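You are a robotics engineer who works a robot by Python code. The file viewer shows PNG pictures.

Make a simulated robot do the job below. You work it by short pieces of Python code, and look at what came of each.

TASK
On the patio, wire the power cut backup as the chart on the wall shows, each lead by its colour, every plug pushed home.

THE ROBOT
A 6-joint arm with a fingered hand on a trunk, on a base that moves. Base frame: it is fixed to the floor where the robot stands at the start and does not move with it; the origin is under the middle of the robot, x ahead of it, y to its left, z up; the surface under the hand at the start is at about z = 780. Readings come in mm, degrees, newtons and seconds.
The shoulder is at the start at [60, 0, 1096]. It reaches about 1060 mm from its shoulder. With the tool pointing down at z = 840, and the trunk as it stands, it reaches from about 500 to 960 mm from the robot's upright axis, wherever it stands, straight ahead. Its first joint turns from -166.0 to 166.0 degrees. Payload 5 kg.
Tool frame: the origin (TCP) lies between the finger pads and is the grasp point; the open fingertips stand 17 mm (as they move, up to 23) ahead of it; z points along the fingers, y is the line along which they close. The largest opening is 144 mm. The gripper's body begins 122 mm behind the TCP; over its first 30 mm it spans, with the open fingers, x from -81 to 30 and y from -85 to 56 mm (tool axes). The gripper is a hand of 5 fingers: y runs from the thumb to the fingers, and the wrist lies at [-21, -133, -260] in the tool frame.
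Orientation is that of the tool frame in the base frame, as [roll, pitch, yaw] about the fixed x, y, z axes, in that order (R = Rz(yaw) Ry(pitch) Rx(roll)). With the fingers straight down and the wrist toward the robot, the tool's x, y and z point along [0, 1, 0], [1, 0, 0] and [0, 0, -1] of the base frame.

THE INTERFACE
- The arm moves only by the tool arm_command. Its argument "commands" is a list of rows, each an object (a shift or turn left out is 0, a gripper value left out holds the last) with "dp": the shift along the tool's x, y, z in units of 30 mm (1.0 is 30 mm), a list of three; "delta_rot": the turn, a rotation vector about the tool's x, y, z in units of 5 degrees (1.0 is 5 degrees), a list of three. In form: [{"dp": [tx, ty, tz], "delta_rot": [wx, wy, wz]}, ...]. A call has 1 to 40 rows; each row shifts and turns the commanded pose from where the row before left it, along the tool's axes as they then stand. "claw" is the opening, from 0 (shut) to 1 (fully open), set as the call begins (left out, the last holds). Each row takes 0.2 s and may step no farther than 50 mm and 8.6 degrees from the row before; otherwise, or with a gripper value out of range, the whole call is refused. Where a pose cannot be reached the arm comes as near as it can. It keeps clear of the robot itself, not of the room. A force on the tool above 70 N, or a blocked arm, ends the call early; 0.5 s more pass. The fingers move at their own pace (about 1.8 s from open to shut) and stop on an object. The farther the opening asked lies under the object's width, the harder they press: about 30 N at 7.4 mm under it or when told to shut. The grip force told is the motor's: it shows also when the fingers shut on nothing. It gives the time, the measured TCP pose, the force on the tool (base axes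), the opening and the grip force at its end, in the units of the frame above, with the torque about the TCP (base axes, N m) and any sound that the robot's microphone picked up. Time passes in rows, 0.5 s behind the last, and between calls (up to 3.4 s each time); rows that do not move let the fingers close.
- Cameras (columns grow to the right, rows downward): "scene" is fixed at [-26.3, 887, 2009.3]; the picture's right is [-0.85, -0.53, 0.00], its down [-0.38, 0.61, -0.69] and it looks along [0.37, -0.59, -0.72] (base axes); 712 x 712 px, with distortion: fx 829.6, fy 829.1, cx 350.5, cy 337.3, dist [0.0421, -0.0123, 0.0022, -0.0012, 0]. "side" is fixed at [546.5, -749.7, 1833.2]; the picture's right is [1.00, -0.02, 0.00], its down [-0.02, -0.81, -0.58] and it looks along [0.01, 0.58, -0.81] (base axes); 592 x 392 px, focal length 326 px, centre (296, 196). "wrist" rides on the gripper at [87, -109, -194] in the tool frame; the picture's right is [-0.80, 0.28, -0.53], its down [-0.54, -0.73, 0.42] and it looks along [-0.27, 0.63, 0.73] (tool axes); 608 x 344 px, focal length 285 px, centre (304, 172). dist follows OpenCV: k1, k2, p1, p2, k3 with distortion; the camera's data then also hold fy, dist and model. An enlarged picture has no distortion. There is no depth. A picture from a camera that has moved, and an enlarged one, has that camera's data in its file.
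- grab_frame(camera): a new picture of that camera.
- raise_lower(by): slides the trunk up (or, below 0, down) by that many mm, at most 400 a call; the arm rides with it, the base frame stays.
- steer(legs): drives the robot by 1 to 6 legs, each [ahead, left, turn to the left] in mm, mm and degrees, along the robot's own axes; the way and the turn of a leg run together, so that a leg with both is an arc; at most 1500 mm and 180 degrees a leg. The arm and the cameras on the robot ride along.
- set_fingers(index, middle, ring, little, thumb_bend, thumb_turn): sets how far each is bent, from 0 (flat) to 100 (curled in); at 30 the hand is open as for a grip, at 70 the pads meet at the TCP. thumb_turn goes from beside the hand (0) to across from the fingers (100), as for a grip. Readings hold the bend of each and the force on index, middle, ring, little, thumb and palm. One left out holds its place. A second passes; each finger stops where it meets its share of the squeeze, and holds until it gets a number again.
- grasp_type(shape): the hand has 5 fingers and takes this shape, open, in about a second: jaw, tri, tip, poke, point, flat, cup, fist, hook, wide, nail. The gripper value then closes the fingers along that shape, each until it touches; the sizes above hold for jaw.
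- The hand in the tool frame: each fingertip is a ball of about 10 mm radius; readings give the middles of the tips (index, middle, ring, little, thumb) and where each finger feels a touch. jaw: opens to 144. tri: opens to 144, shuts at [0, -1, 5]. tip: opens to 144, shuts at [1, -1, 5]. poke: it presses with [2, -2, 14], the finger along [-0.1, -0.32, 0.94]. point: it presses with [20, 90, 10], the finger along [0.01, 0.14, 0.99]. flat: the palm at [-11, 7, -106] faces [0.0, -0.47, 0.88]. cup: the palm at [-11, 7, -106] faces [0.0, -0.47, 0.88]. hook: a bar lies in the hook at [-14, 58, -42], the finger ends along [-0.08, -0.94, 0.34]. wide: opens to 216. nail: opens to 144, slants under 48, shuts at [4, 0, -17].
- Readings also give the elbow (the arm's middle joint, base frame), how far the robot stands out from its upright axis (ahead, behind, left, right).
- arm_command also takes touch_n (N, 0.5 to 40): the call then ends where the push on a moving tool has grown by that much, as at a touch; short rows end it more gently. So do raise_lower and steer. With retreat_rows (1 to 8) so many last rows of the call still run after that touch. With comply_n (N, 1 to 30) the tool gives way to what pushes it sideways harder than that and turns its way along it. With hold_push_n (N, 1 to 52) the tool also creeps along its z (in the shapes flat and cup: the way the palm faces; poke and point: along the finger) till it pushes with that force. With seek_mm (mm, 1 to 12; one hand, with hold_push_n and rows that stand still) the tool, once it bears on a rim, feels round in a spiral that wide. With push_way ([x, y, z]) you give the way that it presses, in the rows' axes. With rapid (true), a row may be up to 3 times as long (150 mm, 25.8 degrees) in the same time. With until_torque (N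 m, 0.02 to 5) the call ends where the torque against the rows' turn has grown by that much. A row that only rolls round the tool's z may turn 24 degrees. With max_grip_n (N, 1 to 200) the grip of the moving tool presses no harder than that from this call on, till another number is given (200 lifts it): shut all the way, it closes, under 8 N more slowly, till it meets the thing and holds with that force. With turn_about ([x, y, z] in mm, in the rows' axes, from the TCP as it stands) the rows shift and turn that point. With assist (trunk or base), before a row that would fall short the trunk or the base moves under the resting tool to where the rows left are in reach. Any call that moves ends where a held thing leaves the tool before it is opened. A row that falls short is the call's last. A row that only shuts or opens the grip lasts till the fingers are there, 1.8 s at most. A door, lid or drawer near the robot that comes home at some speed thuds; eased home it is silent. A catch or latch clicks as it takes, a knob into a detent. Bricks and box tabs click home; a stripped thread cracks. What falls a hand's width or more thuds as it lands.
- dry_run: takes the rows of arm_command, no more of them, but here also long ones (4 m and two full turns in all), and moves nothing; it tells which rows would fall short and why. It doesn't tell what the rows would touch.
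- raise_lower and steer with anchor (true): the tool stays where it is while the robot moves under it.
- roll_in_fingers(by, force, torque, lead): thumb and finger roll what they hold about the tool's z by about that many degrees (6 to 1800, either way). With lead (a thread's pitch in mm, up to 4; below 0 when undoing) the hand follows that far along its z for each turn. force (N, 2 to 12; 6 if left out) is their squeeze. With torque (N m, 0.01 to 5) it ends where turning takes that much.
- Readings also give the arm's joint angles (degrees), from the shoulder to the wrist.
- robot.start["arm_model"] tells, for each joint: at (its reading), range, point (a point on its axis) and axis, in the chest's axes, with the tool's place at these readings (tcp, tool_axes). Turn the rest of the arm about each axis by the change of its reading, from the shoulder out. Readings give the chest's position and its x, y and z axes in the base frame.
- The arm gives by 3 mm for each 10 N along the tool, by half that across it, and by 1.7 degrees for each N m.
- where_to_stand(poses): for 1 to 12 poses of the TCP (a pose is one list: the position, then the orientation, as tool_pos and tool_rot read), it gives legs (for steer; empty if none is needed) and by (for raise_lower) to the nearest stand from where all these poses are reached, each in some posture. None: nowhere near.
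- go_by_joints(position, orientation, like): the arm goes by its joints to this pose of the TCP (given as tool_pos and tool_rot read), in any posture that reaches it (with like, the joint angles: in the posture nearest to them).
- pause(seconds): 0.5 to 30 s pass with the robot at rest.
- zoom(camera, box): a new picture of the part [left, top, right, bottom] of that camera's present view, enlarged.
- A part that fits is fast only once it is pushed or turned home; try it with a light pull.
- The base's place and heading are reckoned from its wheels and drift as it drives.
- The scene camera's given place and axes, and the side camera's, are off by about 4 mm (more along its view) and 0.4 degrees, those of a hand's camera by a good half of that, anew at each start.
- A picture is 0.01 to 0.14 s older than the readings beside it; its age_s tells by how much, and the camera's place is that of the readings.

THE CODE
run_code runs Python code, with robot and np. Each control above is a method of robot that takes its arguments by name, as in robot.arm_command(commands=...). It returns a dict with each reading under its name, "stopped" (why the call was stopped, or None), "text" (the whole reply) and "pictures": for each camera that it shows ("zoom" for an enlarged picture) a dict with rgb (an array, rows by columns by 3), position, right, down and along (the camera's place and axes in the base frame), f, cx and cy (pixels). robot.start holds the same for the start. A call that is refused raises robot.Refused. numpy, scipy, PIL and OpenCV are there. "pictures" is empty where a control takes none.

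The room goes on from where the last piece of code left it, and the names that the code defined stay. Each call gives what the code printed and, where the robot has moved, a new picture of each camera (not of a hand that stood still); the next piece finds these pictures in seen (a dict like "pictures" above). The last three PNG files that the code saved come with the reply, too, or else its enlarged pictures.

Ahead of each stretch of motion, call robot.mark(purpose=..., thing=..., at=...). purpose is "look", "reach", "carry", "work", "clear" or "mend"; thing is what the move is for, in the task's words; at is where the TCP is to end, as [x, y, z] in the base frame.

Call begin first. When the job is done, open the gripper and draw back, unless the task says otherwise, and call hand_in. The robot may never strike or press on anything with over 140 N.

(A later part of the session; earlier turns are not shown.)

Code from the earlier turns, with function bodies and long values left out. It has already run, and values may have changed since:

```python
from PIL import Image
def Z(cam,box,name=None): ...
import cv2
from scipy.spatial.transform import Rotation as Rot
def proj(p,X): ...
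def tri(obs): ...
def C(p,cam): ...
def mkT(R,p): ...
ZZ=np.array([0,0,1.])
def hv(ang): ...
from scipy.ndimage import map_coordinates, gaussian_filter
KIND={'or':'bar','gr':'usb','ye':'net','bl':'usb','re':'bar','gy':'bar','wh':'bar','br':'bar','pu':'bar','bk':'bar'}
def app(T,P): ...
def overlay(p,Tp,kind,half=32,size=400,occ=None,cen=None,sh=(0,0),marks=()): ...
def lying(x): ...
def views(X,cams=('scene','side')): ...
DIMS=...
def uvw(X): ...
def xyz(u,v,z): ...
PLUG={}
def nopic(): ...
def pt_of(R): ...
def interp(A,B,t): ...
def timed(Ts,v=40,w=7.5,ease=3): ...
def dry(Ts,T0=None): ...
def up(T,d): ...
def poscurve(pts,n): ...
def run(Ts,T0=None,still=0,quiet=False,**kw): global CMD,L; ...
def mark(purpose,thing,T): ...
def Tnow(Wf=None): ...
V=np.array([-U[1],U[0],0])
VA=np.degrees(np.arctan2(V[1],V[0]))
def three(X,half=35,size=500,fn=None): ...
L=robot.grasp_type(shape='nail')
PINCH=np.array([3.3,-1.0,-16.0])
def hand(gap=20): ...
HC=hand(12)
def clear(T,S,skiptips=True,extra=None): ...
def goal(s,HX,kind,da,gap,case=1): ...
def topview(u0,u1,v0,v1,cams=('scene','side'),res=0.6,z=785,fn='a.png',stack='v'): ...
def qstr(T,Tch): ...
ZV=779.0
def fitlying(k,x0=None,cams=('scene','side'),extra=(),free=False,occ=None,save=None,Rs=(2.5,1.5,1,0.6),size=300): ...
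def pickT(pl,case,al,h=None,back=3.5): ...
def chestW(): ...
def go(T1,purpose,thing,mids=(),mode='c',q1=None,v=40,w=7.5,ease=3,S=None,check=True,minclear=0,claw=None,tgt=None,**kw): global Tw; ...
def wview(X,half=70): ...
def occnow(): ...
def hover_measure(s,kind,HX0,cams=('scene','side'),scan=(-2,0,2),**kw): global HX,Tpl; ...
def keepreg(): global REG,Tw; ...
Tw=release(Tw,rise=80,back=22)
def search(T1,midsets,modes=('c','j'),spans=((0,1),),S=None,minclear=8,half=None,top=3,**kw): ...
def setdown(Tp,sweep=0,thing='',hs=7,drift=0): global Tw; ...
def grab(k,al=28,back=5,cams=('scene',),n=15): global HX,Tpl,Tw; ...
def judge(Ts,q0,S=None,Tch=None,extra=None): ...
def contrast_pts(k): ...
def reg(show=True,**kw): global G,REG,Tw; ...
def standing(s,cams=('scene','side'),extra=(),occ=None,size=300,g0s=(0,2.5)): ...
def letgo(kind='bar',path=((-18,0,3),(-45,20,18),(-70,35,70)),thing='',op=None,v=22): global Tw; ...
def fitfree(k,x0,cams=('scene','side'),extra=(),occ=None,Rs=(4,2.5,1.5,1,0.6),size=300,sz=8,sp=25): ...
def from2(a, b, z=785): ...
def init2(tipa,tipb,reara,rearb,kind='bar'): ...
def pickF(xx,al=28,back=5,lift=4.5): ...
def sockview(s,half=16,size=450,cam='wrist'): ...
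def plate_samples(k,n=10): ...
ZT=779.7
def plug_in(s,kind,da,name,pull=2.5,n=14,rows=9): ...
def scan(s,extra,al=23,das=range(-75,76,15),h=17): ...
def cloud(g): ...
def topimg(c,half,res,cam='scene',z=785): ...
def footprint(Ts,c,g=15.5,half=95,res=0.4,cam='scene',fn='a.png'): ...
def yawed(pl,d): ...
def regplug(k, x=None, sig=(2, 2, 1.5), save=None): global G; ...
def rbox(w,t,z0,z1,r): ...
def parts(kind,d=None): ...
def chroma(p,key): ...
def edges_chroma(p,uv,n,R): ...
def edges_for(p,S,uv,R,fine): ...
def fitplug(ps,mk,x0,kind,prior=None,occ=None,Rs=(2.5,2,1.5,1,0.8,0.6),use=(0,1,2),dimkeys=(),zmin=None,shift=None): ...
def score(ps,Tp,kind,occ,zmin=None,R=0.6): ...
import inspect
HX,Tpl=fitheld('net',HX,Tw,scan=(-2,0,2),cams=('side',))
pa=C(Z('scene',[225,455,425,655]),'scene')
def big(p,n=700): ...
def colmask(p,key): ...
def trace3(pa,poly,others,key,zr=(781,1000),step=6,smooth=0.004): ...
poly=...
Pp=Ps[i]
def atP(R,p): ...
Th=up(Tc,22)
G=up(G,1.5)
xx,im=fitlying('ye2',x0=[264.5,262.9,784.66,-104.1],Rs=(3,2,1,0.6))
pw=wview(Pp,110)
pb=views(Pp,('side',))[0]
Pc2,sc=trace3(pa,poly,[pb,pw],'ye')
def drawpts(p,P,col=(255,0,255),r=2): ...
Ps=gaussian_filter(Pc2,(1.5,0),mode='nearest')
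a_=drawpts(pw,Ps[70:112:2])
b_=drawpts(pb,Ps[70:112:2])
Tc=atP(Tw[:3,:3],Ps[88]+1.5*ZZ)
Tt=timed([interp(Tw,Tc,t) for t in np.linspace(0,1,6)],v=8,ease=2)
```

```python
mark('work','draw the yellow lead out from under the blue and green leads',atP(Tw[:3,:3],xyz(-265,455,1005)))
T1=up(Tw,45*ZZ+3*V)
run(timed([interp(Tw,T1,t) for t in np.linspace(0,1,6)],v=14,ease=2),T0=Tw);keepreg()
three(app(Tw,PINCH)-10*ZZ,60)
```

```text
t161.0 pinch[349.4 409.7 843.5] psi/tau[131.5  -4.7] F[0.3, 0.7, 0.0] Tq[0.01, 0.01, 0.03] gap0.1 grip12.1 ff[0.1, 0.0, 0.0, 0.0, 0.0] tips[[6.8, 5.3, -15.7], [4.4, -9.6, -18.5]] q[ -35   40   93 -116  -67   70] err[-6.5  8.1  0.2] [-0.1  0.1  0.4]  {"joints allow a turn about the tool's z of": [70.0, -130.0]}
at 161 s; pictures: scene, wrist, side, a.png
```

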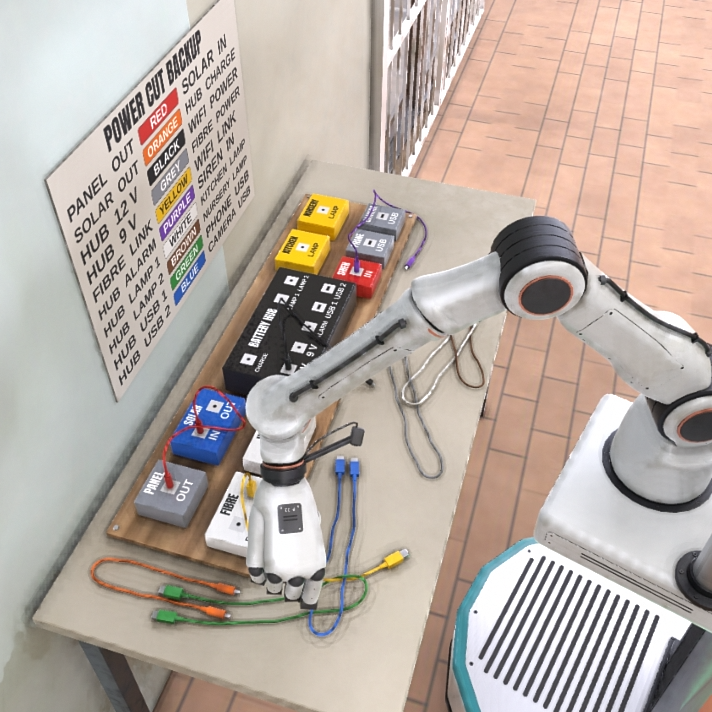

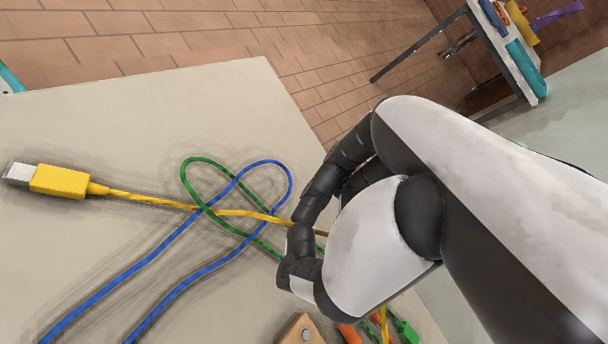

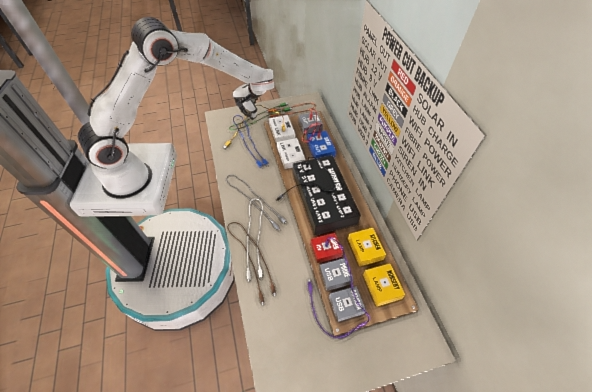

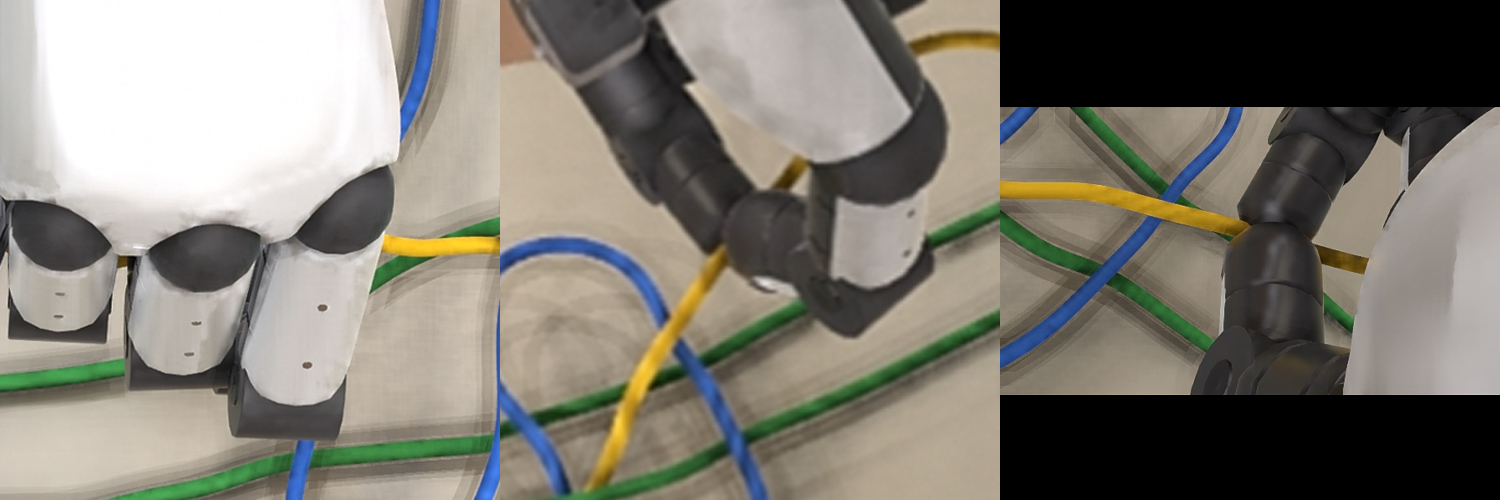

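```python
R_=Tw[:3,:3];p0=app(Tw,PINCH)
ss,P,s_=poscurve([p0,xyz(-294,456,900),xyz(-280,468,960),xyz(-268,470,1000)],30)
Ts=[atP(R_,p) for p in P];Tt=timed(Ts,v=18,ease=3);print(dry(Tt,Tw)[:60],len(Tt))
run(Tt,T0=Tw);keepreg()
pa=C(Z('scene',[225,480,425,680]),'scene');pb=C(Z('side',[195,60,315,180]),'side')
Image.fromarray(np.hstack([cv2.resize(pa['rgb'],(600,600)),cv2.resize(pb['rgb'],(906,600))])).save('a.png')
```

```text
every row is in reach 11
t163.6 pinch[384.5 384.9 999. ] psi/tau[131.5  -4.7] F[0.6, 0.8, -0.9] Tq[0.02, -0.02, 0.0] gap0.1 grip12.3 ff[0.1, 0.1, 0.0, 0.0, 0.0] tips[[6.8, 5.3, -15.7], [4.4, -9.6, -18.5]] q[ -31   30   86 -116  -86   88] err[-3.1  7.3 -1. ] [-0.1  0.1  0.3]  {"joints allow a turn about the tool's z of": [80.0, -140.0]}
at 165 s; pictures: scene, wrist, side, a.png
```

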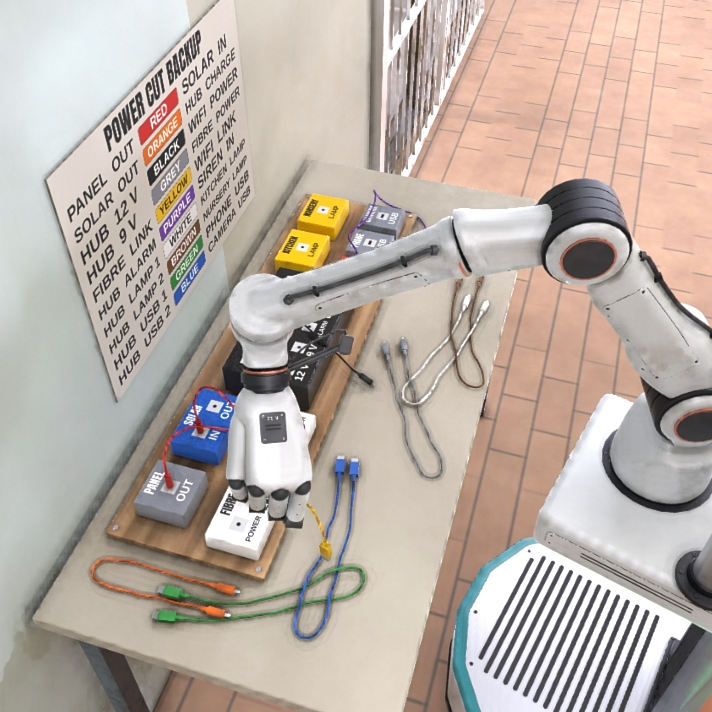

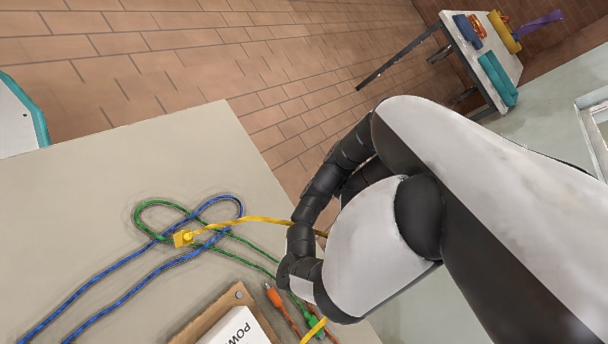

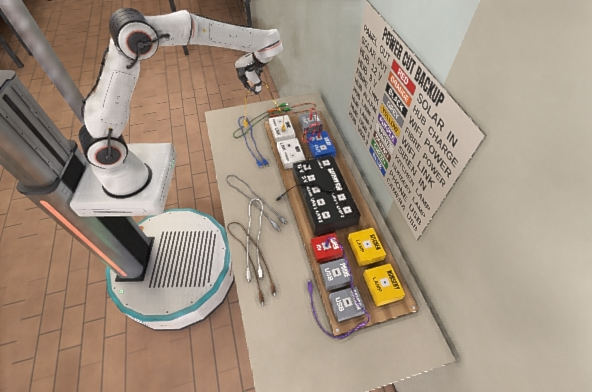

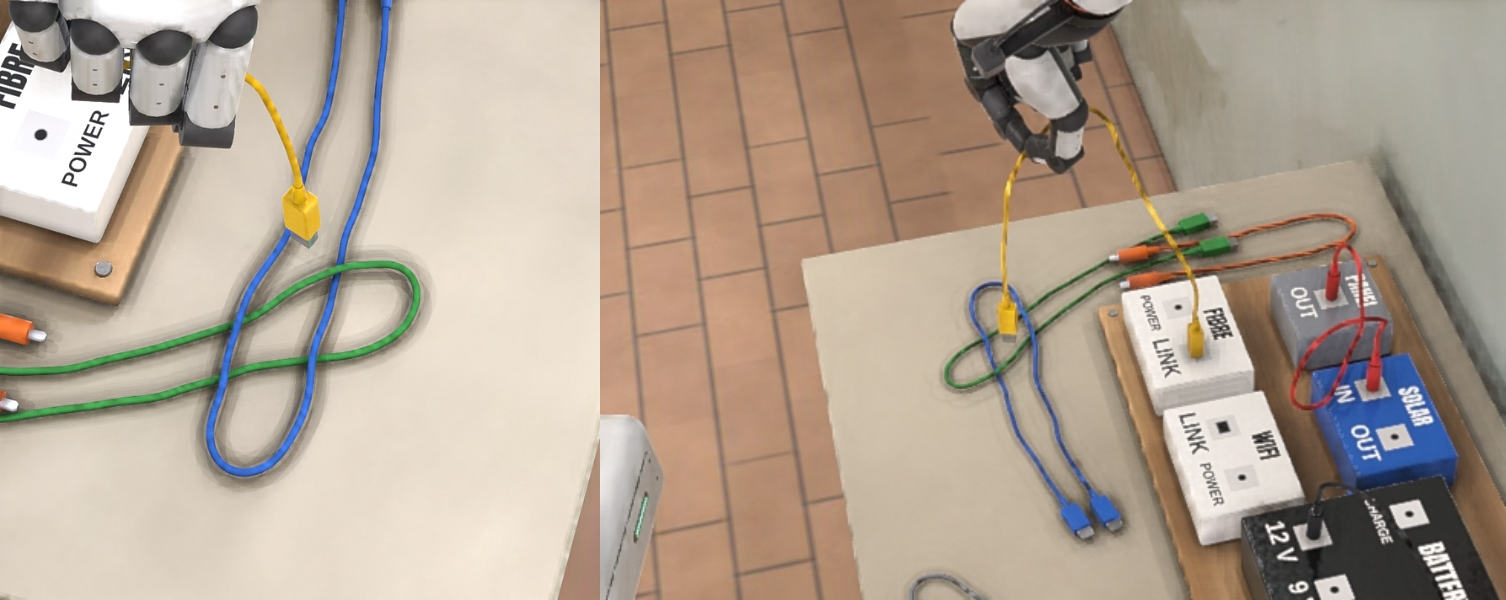

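```python
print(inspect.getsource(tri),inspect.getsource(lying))
sa=712/600;sb=392/600
def tri2(qa,qb): return tri([pa,pb],[np.array(qa)*sa,np.array([qb[0]-600,qb[1]])*sb])
try:
    c=tri2((301,214),(1008,319));print(c)
except Exception as e: print(e)
nopic()
```

```text
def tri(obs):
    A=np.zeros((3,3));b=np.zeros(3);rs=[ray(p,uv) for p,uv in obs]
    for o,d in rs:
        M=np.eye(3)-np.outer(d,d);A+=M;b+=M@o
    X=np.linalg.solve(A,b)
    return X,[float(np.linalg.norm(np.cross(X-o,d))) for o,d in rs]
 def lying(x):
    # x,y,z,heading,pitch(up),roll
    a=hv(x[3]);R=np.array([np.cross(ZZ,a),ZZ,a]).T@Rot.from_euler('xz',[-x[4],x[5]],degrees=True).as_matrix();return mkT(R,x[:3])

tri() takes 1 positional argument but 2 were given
at 165 s; pictures: n.png
```

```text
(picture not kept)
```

```python
def tri2(qa,qb): return tri([(pa,np.array(qa)*sa),(pb,np.array([qb[0]-600,qb[1]])*sb)])
c,r=tri2((301,214),(1008,319));print(uvw(c),r,uvw(app(Tw,PINCH)))
ps=views(c)+[wview(c,50)];best=None
for yaw in range(0,180,20):
    def mk(v):
        x=hv(v[5]);R0=np.array([x,np.cross(-ZZ,x),-ZZ]).T;return mkT(Rot.from_rotvec(np.radians([v[3],v[4],0])).as_matrix()@R0,v[:3])
    xx,Tp,q,sh=fitplug(ps,mk,list(c)+[0,0,yaw],'net',prior=lambda v:[v[3]/10,v[4]/10],Rs=(3,2,1,0.6),shift=[0.1,0.1,1.5])
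    sc=sum(a*(b-0.3) for a,b in q)
    if best is None or sc>best[0]: best=(sc,xx,Tp,q,sh)
_,xx,Tp,q,sh=best;print(xx,q,'wide axis ang',(xx[5]-VA+90)%180,'nose',uvw(app(Tp,[0,0,26])))
Image.fromarray(np.hstack([overlay(p,Tp,'net',size=360,sh=s_) for p,s_ in zip(ps,sh)])).save('a.png')
topview(-400,20,250,560,res=0.5,cams=('scene',),fn='b.png')
```

```text
[-244.74  427.98  839.38] [0.13714364798547724, 0.1371436479852704] [-267.17  472.1   998.63]
[352.46 343.88 841.34  -0.03   3.23 173.52] [(129, 0.8), (153, 0.99), (115, 0.81)] wide axis ang 68.95072978477157 nose [-244.55  426.2   815.38]
at 165 s; pictures: a.png, b.png
```

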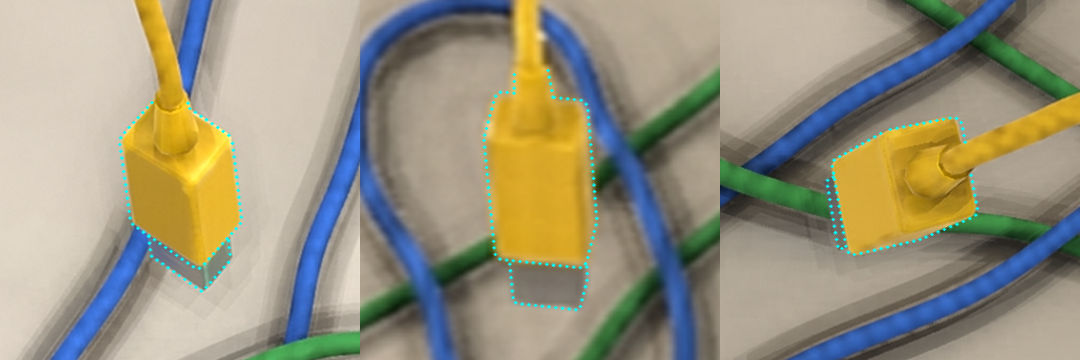

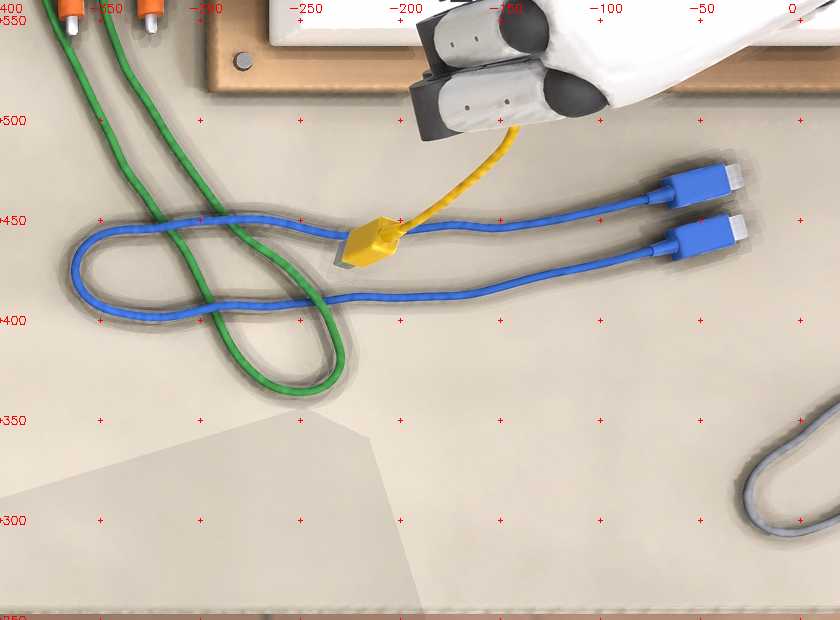

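```python
R_=Tw[:3,:3];p0=app(Tw,PINCH)
A=[xyz(*p) for p in[(-195,420,999),(-135,385,988),(-123,381,973)]]
ss,P,s_=poscurve([p0]+A,30);Ts1=timed([atP(R_,p) for p in P],v=22,ease=5)
B=[xyz(*p) for p in[(-123,381,973),(-131,384,960),(-165,398,948),(-200,420,912),(-225,445,862),(-238,464,820)]]
ss,P,s_=poscurve(B,40);Ts2=timed([atP(R_,p) for p in P],v=16,ease=3)
print(dry(Ts1+Ts2,Tw)[:80],len(Ts1),len(Ts2),min(clear(T,hand(21)) for T in Ts1+Ts2),judge(Ts1+Ts2,L['joint angles'],hand(21),chestW()))
mark('carry','free yellow plug, to lay it clear of the other leads',Ts2[-1])
run(Ts1+Ts2,T0=Tw);keepreg()
topview(-400,20,250,560,res=0.6,cams=('scene','side'),stack='h')
```

```text
every row is in reach 13 16 (32.7, 'BOARD', (2, -53, -26)) {'ok': True, 'q': [-28, 42, 93, -117, -69, 66], 'marg': 36, 'jump': 3, 'clear': (32.7, 'BOARD', (2, -53, -26)), 'arm': 189, 'selfc': 39, 'rot': 0, 'jt': 157, 'mid': (70.6, 'FIBRE')}
t170.9 pinch[382.2 355.2 818.7] psi/tau[131.5  -4.6] F[-0.8, 0.5, -0.6] Tq[-0.02, -0.02, 0.05] gap0.1 grip12.4 ff[0.0, 0.1, 0.1, 0.0, 0.0] tips[[6.8, 5.3, -15.7], [4.4, -9.6, -18.5]] q[ -28   42   93 -117  -69   65] err[-7.1  8.1 -1.3] [-0.1  0.2  0.3]  {"joints allow a turn about the tool's z of": [70.0, -120.0]}
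at 171 s; pictures: scene, wrist, side, a.png
```

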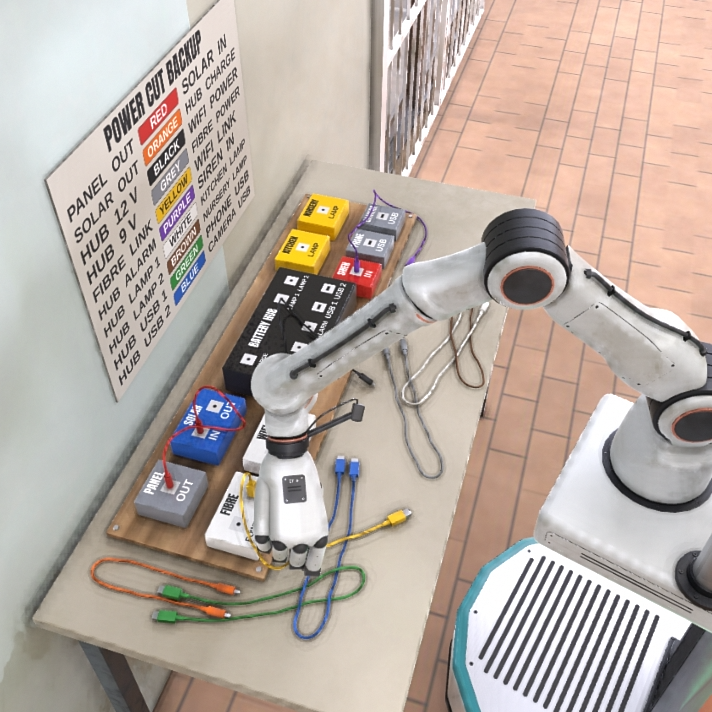

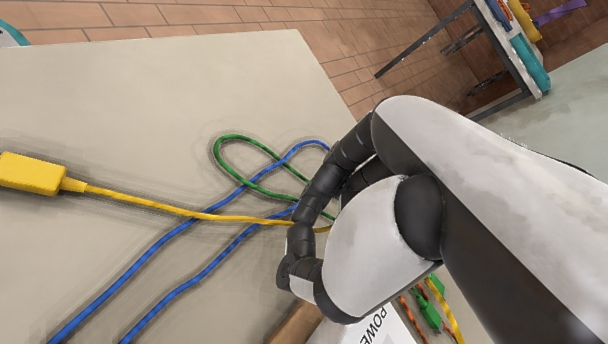

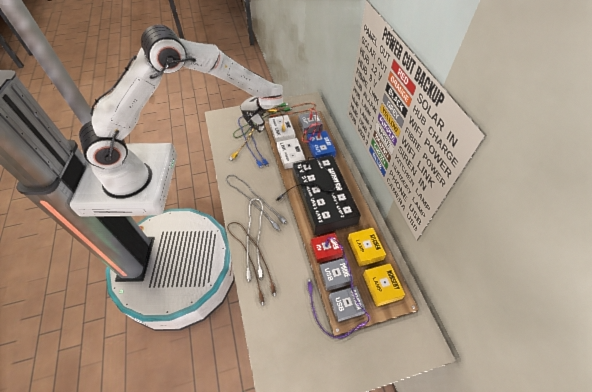

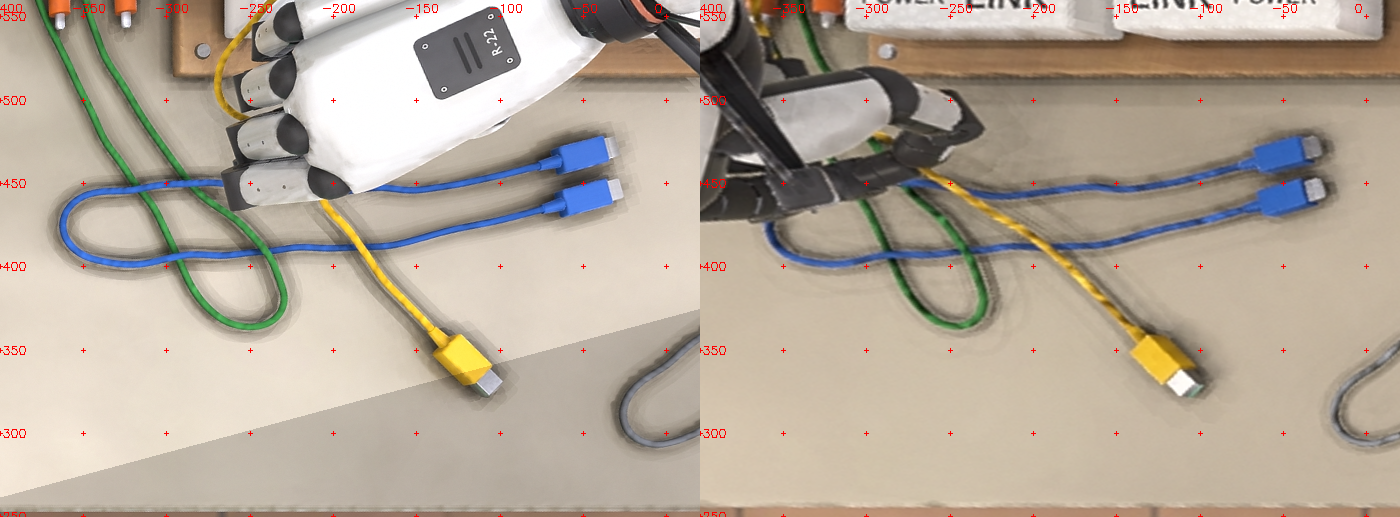

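```python
c=xyz(-122,344,785)
xx,im=fitlying('ye2',x0=[c[0],c[1],785,-42+VA-90],Rs=(5,3,2,1,0.6),free=True,save='b.png');PLUG['ye2']=xx[:4]
Tp=pickT(PLUG['ye2'],1,28,back=5);Th=up(Tp,22);print(pt_of(Tp[:3,:3]),qstr(Tp,chestW()),clear(Tp,hand(20)))
footprint([Tp],uvw(xx[:3])[:2],g=20)
p0=uvw(app(Tw,PINCH));print(p0)
k=search(Th,[[xyz(-185,410,850)],[xyz(-180,405,858)]],spans=((0,1),),S=hand(21),minclear=0,lift=(0,0,22),pre=(0,0,12),half=-1)
```

```text
ye2 [ 302.55  205.37  784.34 -120.15    0.52    4.28] uv [-122.68  344.47  784.34] ang -45 [(177, 0.9), (150, 0.95)]
(np.float64(149.8464615008918), np.float64(28.0)) [-29, 52, 88, -12, 99, -152] / [-29, 52, 88, -131, -99, 89] self32 arm117 (-1.0, 'TABLE', (3, 18, -15))
[-237.65  463.34  819.3 ]
178 mids 1 c (0, 1) {'ok': True, 'q': [-29, 49, 89, -130, -101, 90], 'marg': 34, 'jump': 1, 'clear': (24.6, 'TABLE', (-62, 24, -57)), 'arm': 146, 'selfc': 29, 'rot': 38, 'jt': 94, 'mid': (60.4, 'FIBRE')}
179 mids 0 c (0, 1) {'ok': True, 'q': [-29, 49, 89, -130, -101, 90], 'marg': 34, 'jump': 1, 'clear': (24.6, 'TABLE', (-62, 24, -57)), 'arm': 146, 'selfc': 29, 'rot': 38, 'jt': 95, 'mid': (57.7, 'FIBRE')}
180 mids 0 j  {'ok': True, 'q': [-29, 49, 89, -130, -101, 90], 'marg': 34, 'jump': 1, 'clear': (24.6, 'TABLE', (-62, 24, -57)), 'arm': 146, 'selfc': 29, 'rot': 38, 'jt': 96, 'mid': (58.5, 'FIBRE')}
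-237,463,819 ψ131 τ-4 e0 | -237,463,840 ψ131 τ-4 e0 | -227,452,849 ψ133 τ0 e0 | -197,423,856 ψ137 τ6 e0 | -174,399,857 ψ141 τ13 e0 | -146,369,846 ψ146 τ21 e0 | -128,350,831 ψ149 τ26 e0 | -126,347,812 ψ149 τ28 e0
at 171 s; pictures: b.png, a.png
```

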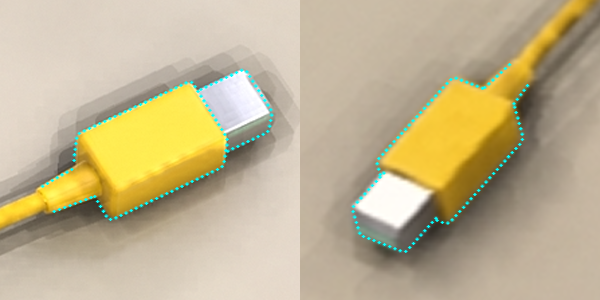

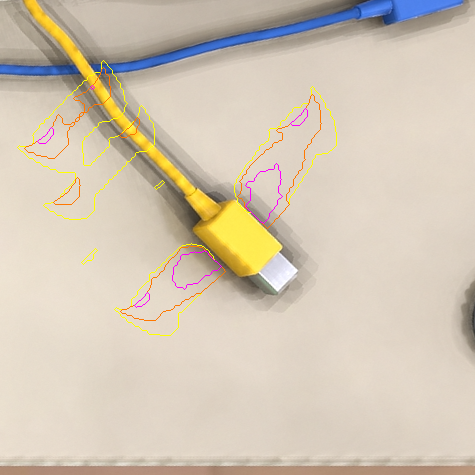

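```python
Tp=pickT(PLUG['ye2'],1,26.5,back=5);Th=up(Tp,22)
mark('clear','yellow lead',up(Tw,12))
run([Tw]*2+[up(Tw,4),up(Tw,12)],T0=Tw,claw=22/144);keepreg()
k=search(Th,[[xyz(-180,405,858)]],spans=((0,1),),S=hand(21),minclear=0,lift=(0,0,12),pre=(0,0,12),half=-1,top=1)
go(Th,'reach','yellow plug for WIFI LINK',S=hand(21),v=26,w=6,ease=3,tgt=Tp,**k)
G=up(G,1.0);reg()
xx,im=fitlying('ye2',Rs=(3,2,1,0.6),occ=occnow(),save='b.png')
```

```text
t172.7 pinch[382.3 354.9 831. ] psi/tau[131.5  -4.7] F[0.2, -0.2, 0.2] Tq[0.02, 0.01, -0.01] gap22.7 grip0.1 ff[0.0, 0.0, 0.0, 0.1, 0.1] tips[[4.2, 21.6, -16.4], [2.5, -21.8, -18.1]] q[ -28   41   94 -117  -70   67] err[-6.5  8.4 -0.3] [0.1 0.1 0.3]  {"joints allow a turn about the tool's z of": [70.0, -120.0]}
167 mids 0 c (0, 1) {'ok': True, 'q': [-28, 48, 90, -130, -100, 88], 'marg': 34, 'jump': 1, 'clear': (26.6, 'TABLE', (-62, 24, -57)), 'arm': 149, 'selfc': 32, 'rot': 36, 'jt': 87, 'mid': (64.9, 'TABLE')}
-238,463,832 ψ131 τ-4 e0 | -237,462,846 ψ131 τ-4 e0 | -221,446,853 ψ134 τ0 e0 | -192,417,857 ψ138 τ7 e0 | -170,394,856 ψ142 τ13 e0 | -143,366,844 ψ146 τ20 e0 | -127,349,830 ψ149 τ25 e0 | -126,347,812 ψ149 τ26 e0
11 {'ok': True, 'q': [-28, 48, 90, -130, -100, 88], 'marg': 34, 'jump': 1, 'clear': (26.6, 'TABLE', (-62, 24, -57)), 'arm': 144, 'selfc': 32, 'rot': 36, 'jt': 87, 'mid': (61.6, 'TABLE')}
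t175.3 pinch[300.3 215.3 810.5] psi/tau[150.4  26.8] F[0.0, 0.6, 0.0] Tq[0.01, 0.02, 0.01] gap22.7 grip0.0 ff[0.1, 0.1, 0.0, 0.0, 0.2] tips[[4.2, 21.6, -16.4], [2.5, -21.8, -18.1]] q[ -28   49   90 -130 -100   88] err[-4.8  5.5 -2.2] [-0.1  0.4  0.5]  {"joints allow a turn about the tool's z of": [90.0, -110.0]}
pnp: no plates in view
ye2 [ 303.65  205.42  785.23 -126.21   -0.03    0.  ] uv [-122.45  345.56  785.23] ang -51 [(34, 0.56), (126, 0.81)]
at 175 s; pictures: scene, wrist, side, b.png
```

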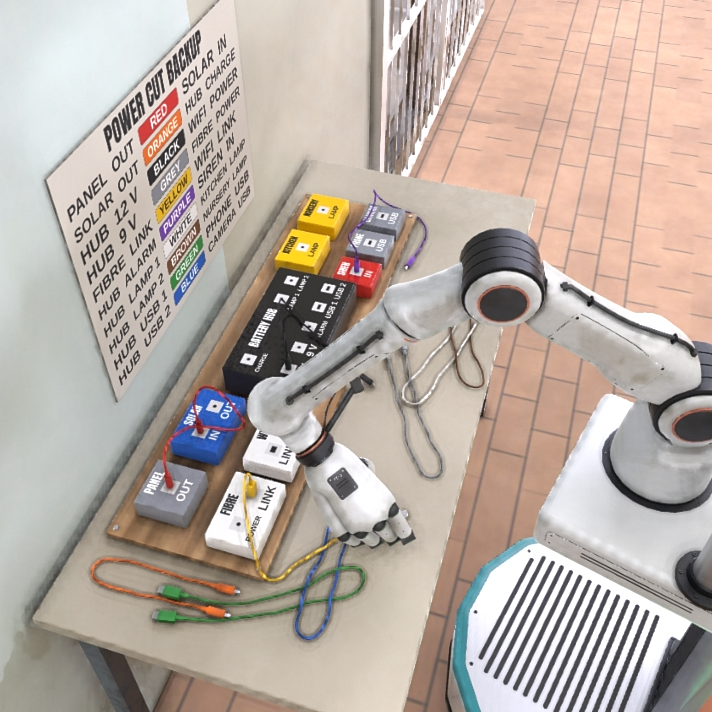

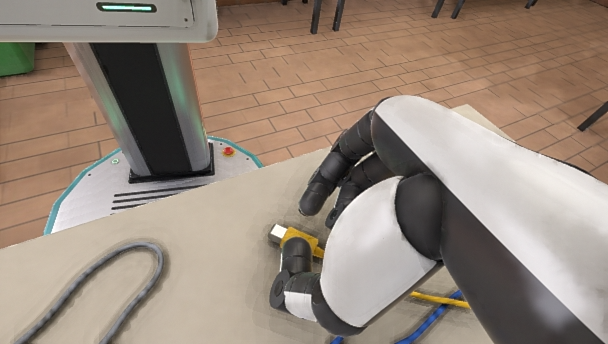

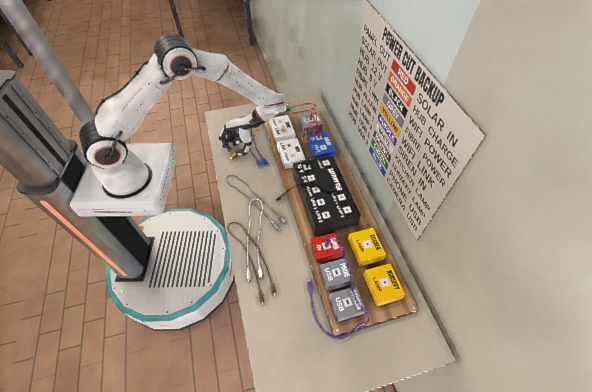

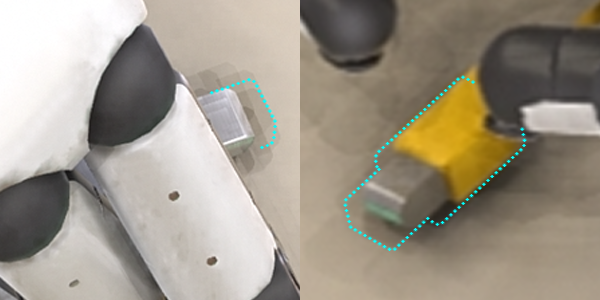

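```python
def refit(k,x0=None,cams=('scene','side'),scan=(-6,-3,0,3),dh=(0,),wsh=1.5,save='b.png',free=False):
    kind=KIND[k[:2]];x0=np.array(PLUG[k] if x0 is None else x0,float);z=ZV+DIMS[kind]['t']/2;X=np.array([x0[0],x0[1],z]);occ=occnow()
    ps=views(X,cams)+[wview(X,62)];best=None
    pr=(lambda v:[(v[2]-z)/3,v[4]/8,v[5]/(0.1 if kind=='bar' else 10)]) if free else (lambda v:[(v[2]-z)/0.3,v[4]/0.5,v[5]/0.1])
    for a in scan:
        for h in dh:
            p=X+a*hv(x0[3]);xx,Tp_,q,sh=fitplug(ps,lying,[p[0],p[1],z,x0[3]+h,0,0],kind,prior=pr,occ=occ,Rs=(2.5,1.5,1,0.6),shift=[0.1]*len(cams)+[wsh])
            sc=sum(n*(b-0.3) for n,b in q)
            if best is None or sc>best[0]: best=(sc,xx,Tp_,q,sh)
    _,xx,Tp_,q,sh=best;print(k,xx,'uv',uvw(xx[:3]),'ang %.0f'%((xx[3]-VA+90+180)%360-180),q,sh.round(1).tolist())
    if save: Image.fromarray(np.hstack([overlay(p,Tp_,kind,size=320,occ=occ,sh=s_) for p,s_ in zip(ps,sh)])).save(save)
    return xx
xx=refit('ye2',x0=xx[:4],scan=(-7,-4,-1))
```

```text
ye2 [ 306.74  209.6   785.32 -126.04   -0.24    0.01] uv [-125.72  349.59  785.32] ang -51 [(20, 1.0), (115, 0.83), (136, 0.85)] [[0.0, 0.0], [0.0, -0.0], [0.5, -0.1]]
at 175 s; pictures: b.png
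```

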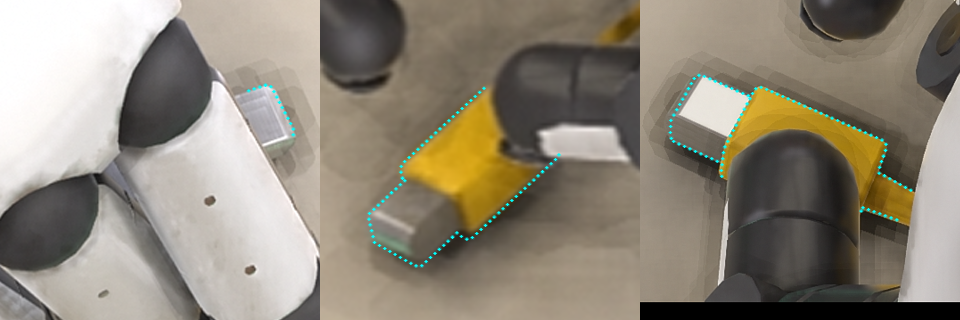

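```python
PLUG['ye2']=xx[:4];Tp=pickT(PLUG['ye2'],1,26.5,back=5)
setdown(Tp,0,'yellow plug for WIFI LINK')
grab('ye2',al=26.5,cams=('side',))
print(L['fingertips'][0],L['fingertips'][4],L.get('touch'))
```

```text
set: F [0.9, -0.6, 7.4] [[-3.0, 13.3, -6.9], None, None, None, [-2.9, -24.1, -8.6]] 
down: dz 3.0 [0.9, -0.6, 7.4] [[-3.0, 13.3, -6.9], None, None, None, [-2.9, -24.1, -8.6]] (True, False)
held [ 4.41 -1.23 -7.97 29.85  1.48  2.61] back 4.9 [(154, 0.91), (127, 0.76)] [[0.0, -0.0], [0.4, 0.2]]
t178.2 pinch[304.2 221.5 790.5] psi/tau[144.3  26.4] F[0.2, 0.0, 3.7] Tq[-0.05, -0.03, -0.01] gap11.7 grip10.9 ff[5.5, 0.0, 0.1, 0.1, 8.2] tips[[3.9, 14.8, -15.5], [2.8, -18.0, -18.7]] q[ -27   51   90 -129  -96   88] err[-5.2  8.1 -3.2] [0.1 0.2 0.5]  {'mean force': [0.35, 0.03, 2.45], 'touch': [[5.0, 7.2, -17.3], None, None, None, [0.7, -13.2, -13.3]], "joints allow a turn about the tool's z of": [90.0, -120.0]}
held [ 4.87 -0.21 -8.83 30.17 -1.32  1.18] back 4.9 [(132, 0.79), (106, 0.49)] [[0.0, -0.0], [0.9, 0.7]]
[3.9, 14.8, -15.5] [2.8, -18.0, -18.7] [[5.0, 7.2, -17.3], None, None, None, [0.7, -13.2, -13.3]]
at 178 s; pictures: scene, wrist, side, a.png
```

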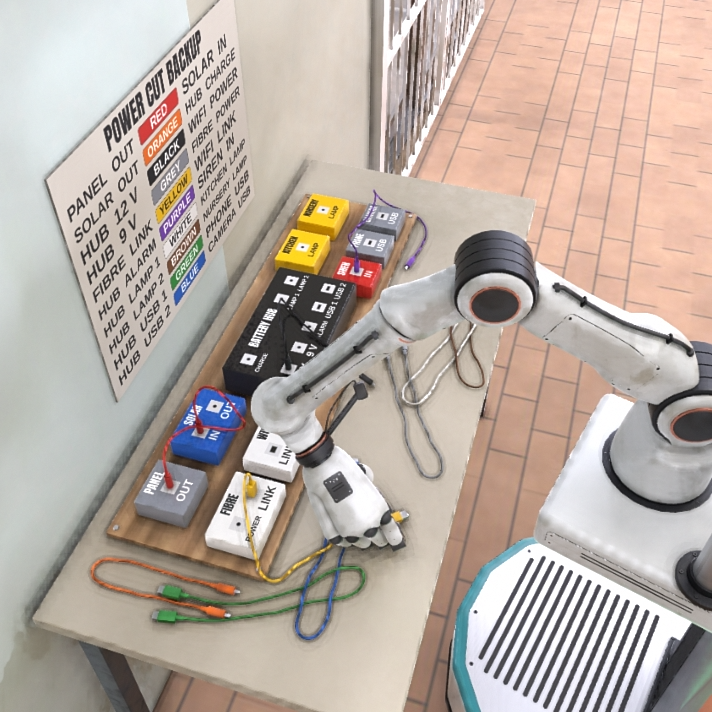

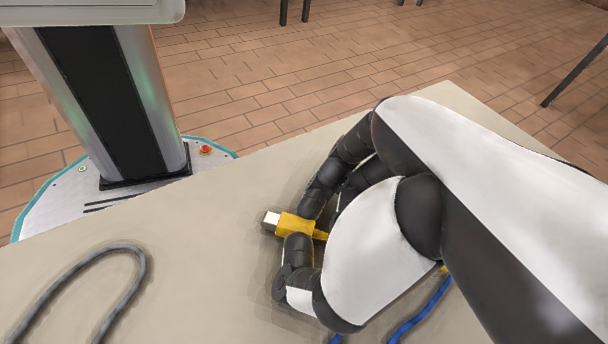

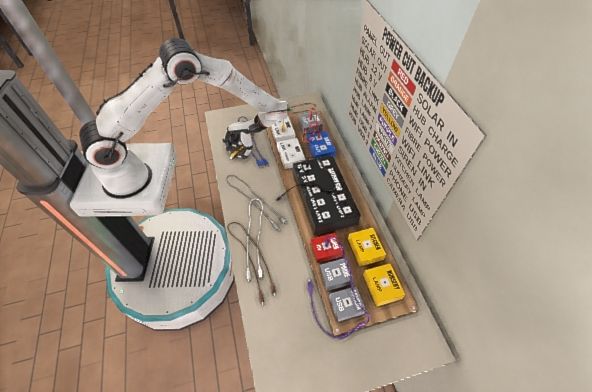

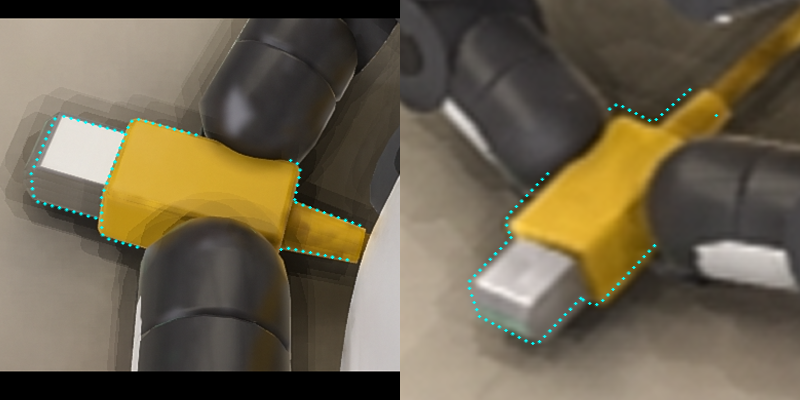

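```python
G=up(G,ZT+11-app(Tw,PINCH)[2]);keepreg();print(G[:3,3],app(Tw,PINCH)-app(Tnow(),PINCH))
HXp=HX.copy();HXp[3]=27;HXp[1]=-1;Tg=goal('W_LINK',HXp,'net',0,17)
print(uvw(app(Tg,PINCH)),pt_of(Tg[:3,:3]),clear(goal('W_LINK',HXp,'net',0,-12),HC),qstr(Tg,chestW()))
k=search(Tg,[[xyz(-112,420,872),xyz(-88,525,900)]],spans=((0,1),(0,0.85)),S=HC,minclear=-3,lift=(0,0,20),pre=(0,0,15),half=-1)
Tg=up(Tg,3.5)
ok=go(Tg,'carry','yellow plug to WIFI LINK',S=HC,minclear=-3,v=30,w=6,ease=4,**k)
G=up(G,-3.5)
e=hover_measure('W_LINK','net',HXp)
```

```text
[ 7.39 -5.73 -1.6 ] [ 5.45 -7.76 -0.3 ]
[-79.24 574.34 873.27] (np.float64(105.74863778794199), np.float64(-63.006111442768415)) (11.2, 'WIFI', (8, 45, -31)) [-8, 33, 125, 105, 66, 110] / [-8, 33, 125, -39, -66, -34] self139 arm170
591 mids 0 c (0, 1) {'ok': True, 'q': [-8, 33, 125, -39, -66, -34], 'marg': 21, 'jump': 4, 'clear': (5.0, 'TABLE', (-62, 24, -57)), 'arm': 121, 'selfc': 32, 'rot': 97, 'jt': 365, 'mid': (45.8, 'TABLE')}
600 mids 0 j  {'ok': True, 'q': [-8, 33, 125, -39, -66, -34], 'marg': 20, 'jump': 3, 'clear': (5.0, 'TABLE', (-62, 24, -57)), 'arm': 121, 'selfc': 32, 'rot': 113, 'jt': 350, 'mid': (42.6, 'TABLE')}
622 mids 0 c (0, 0.85) {'ok': True, 'q': [-8, 33, 125, -39, -66, -34], 'marg': 15, 'jump': 5, 'clear': (5.0, 'TABLE', (-62, 24, -57)), 'arm': 121, 'selfc': 32, 'rot': 97, 'jt': 388, 'mid': (45.9, 'TABLE')}
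-130,351,790 ψ143 τ26 e0 | -130,353,818 ψ142 τ24 e0 | -121,383,849 ψ137 τ11 e0 | -109,428,875 ψ129 τ-6 e0 | -99,471,891 ψ121 τ-25 e0 | -88,521,899 ψ113 τ-44 e1 | -80,563,894 ψ107 τ-58 e1 | -79,574,873 ψ105 τ-63 e1
21 {'ok': True, 'q': [-8, 32, 125, -40, -66, -34], 'marg': 21, 'jump': 3, 'clear': (5.0, 'TABLE', (-62, 24, -57)), 'arm': 121, 'selfc': 31, 'rot': 97, 'jt': 364, 'mid': (48.3, 'TABLE')}
t182.8 pinch[532.5 226.5 873.5] psi/tau[106.1 -62.7] F[-0.1, -0.5, 0.0] Tq[-0.03, -0.02, 0.0] gap10.2 grip7.3 ff[6.7, 0.0, 0.0, 0.0, 6.8] tips[[4.6, 13.6, -16.9], [3.5, -17.8, -18.4]] q[ -8  34 125 -40 -66 -34] err[-3.5  5.4 -3.4] [0.1 0.3 0.4]  {'touch': [[5.7, 6.7, -16.7], None, None, None, [4.0, -8.8, -15.5]], "joints allow a turn about the tool's z of": [260.0, -60.0]}
pnp [-0.15  0.74 -0.63  0.01  0.15 -0.03] sd [0.12 0.07 0.04] PANEL:0.9 W_LINK:1.0 SOL_IN:0.8 W_POW:1.0 SOL_OUT:1.0 F_POW:0.8 F_LINK:0.8 
held [  6.58  -0.66 -10.28  25.    -2.     1.04] back 5.4 [(130, 0.82), (39, 0.67)] [[-0.0, 0.0], [-0.0, -0.0], [-0.1, -0.0]]
tip-socket (u,v,z) [ 1.1  -2.48 14.01] lean(u,v) deg [ 0.6 -2.1] yaw 0.4
at 183 s; pictures: scene, wrist, side, a.png
```

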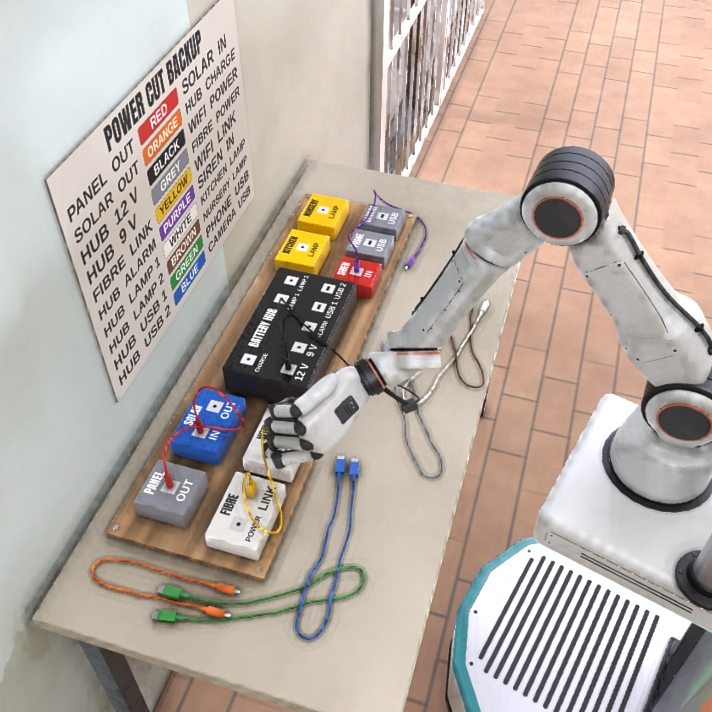

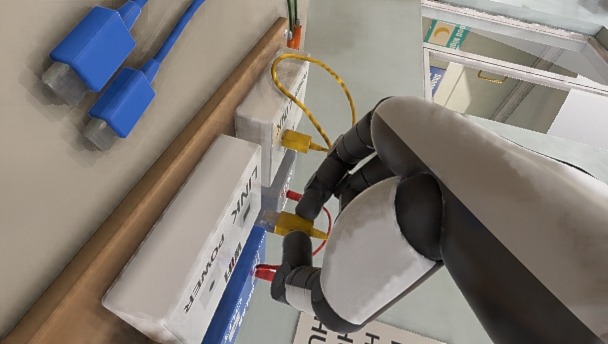

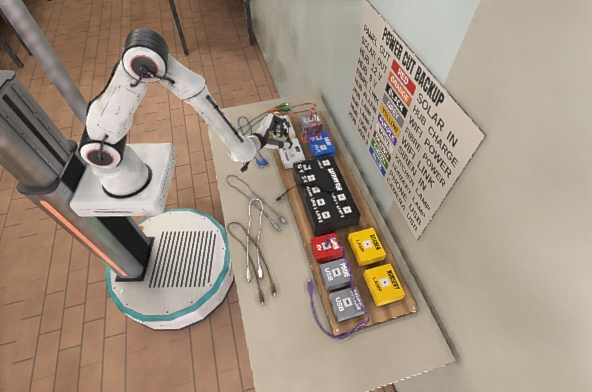

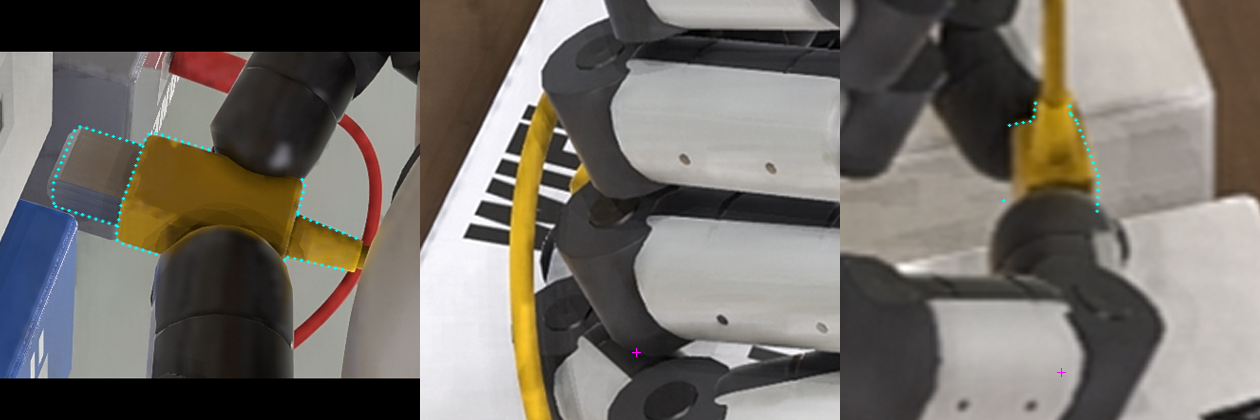

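```python
HX[:3]+=0.55*np.array([-0.35,0.47,0.81])
h=plug_in('W_LINK','net',0,('yellow','WIFI LINK'),rows=10)
```

```text
seated clearance (11.7, 'WIFI', (8, 45, -31))
at 3.5: [1.76 0.36 3.65] [0.5, -0.6, 0.2]
entered: tool vs rim pose [-1.19 -1.58 -0.05] F(u,v,z) [-0.1   0.03  1.6 ] stop 
seated: gap -0.7 [-0.16  0.16 -0.68 -0.02  0.17] [(67, 0.19), (27, 0.37)] [[0.5, -1.6], [-0.0, 0.0], [0.0, 0.0]]
at 185 s; pictures: scene, wrist, side, a.png
```

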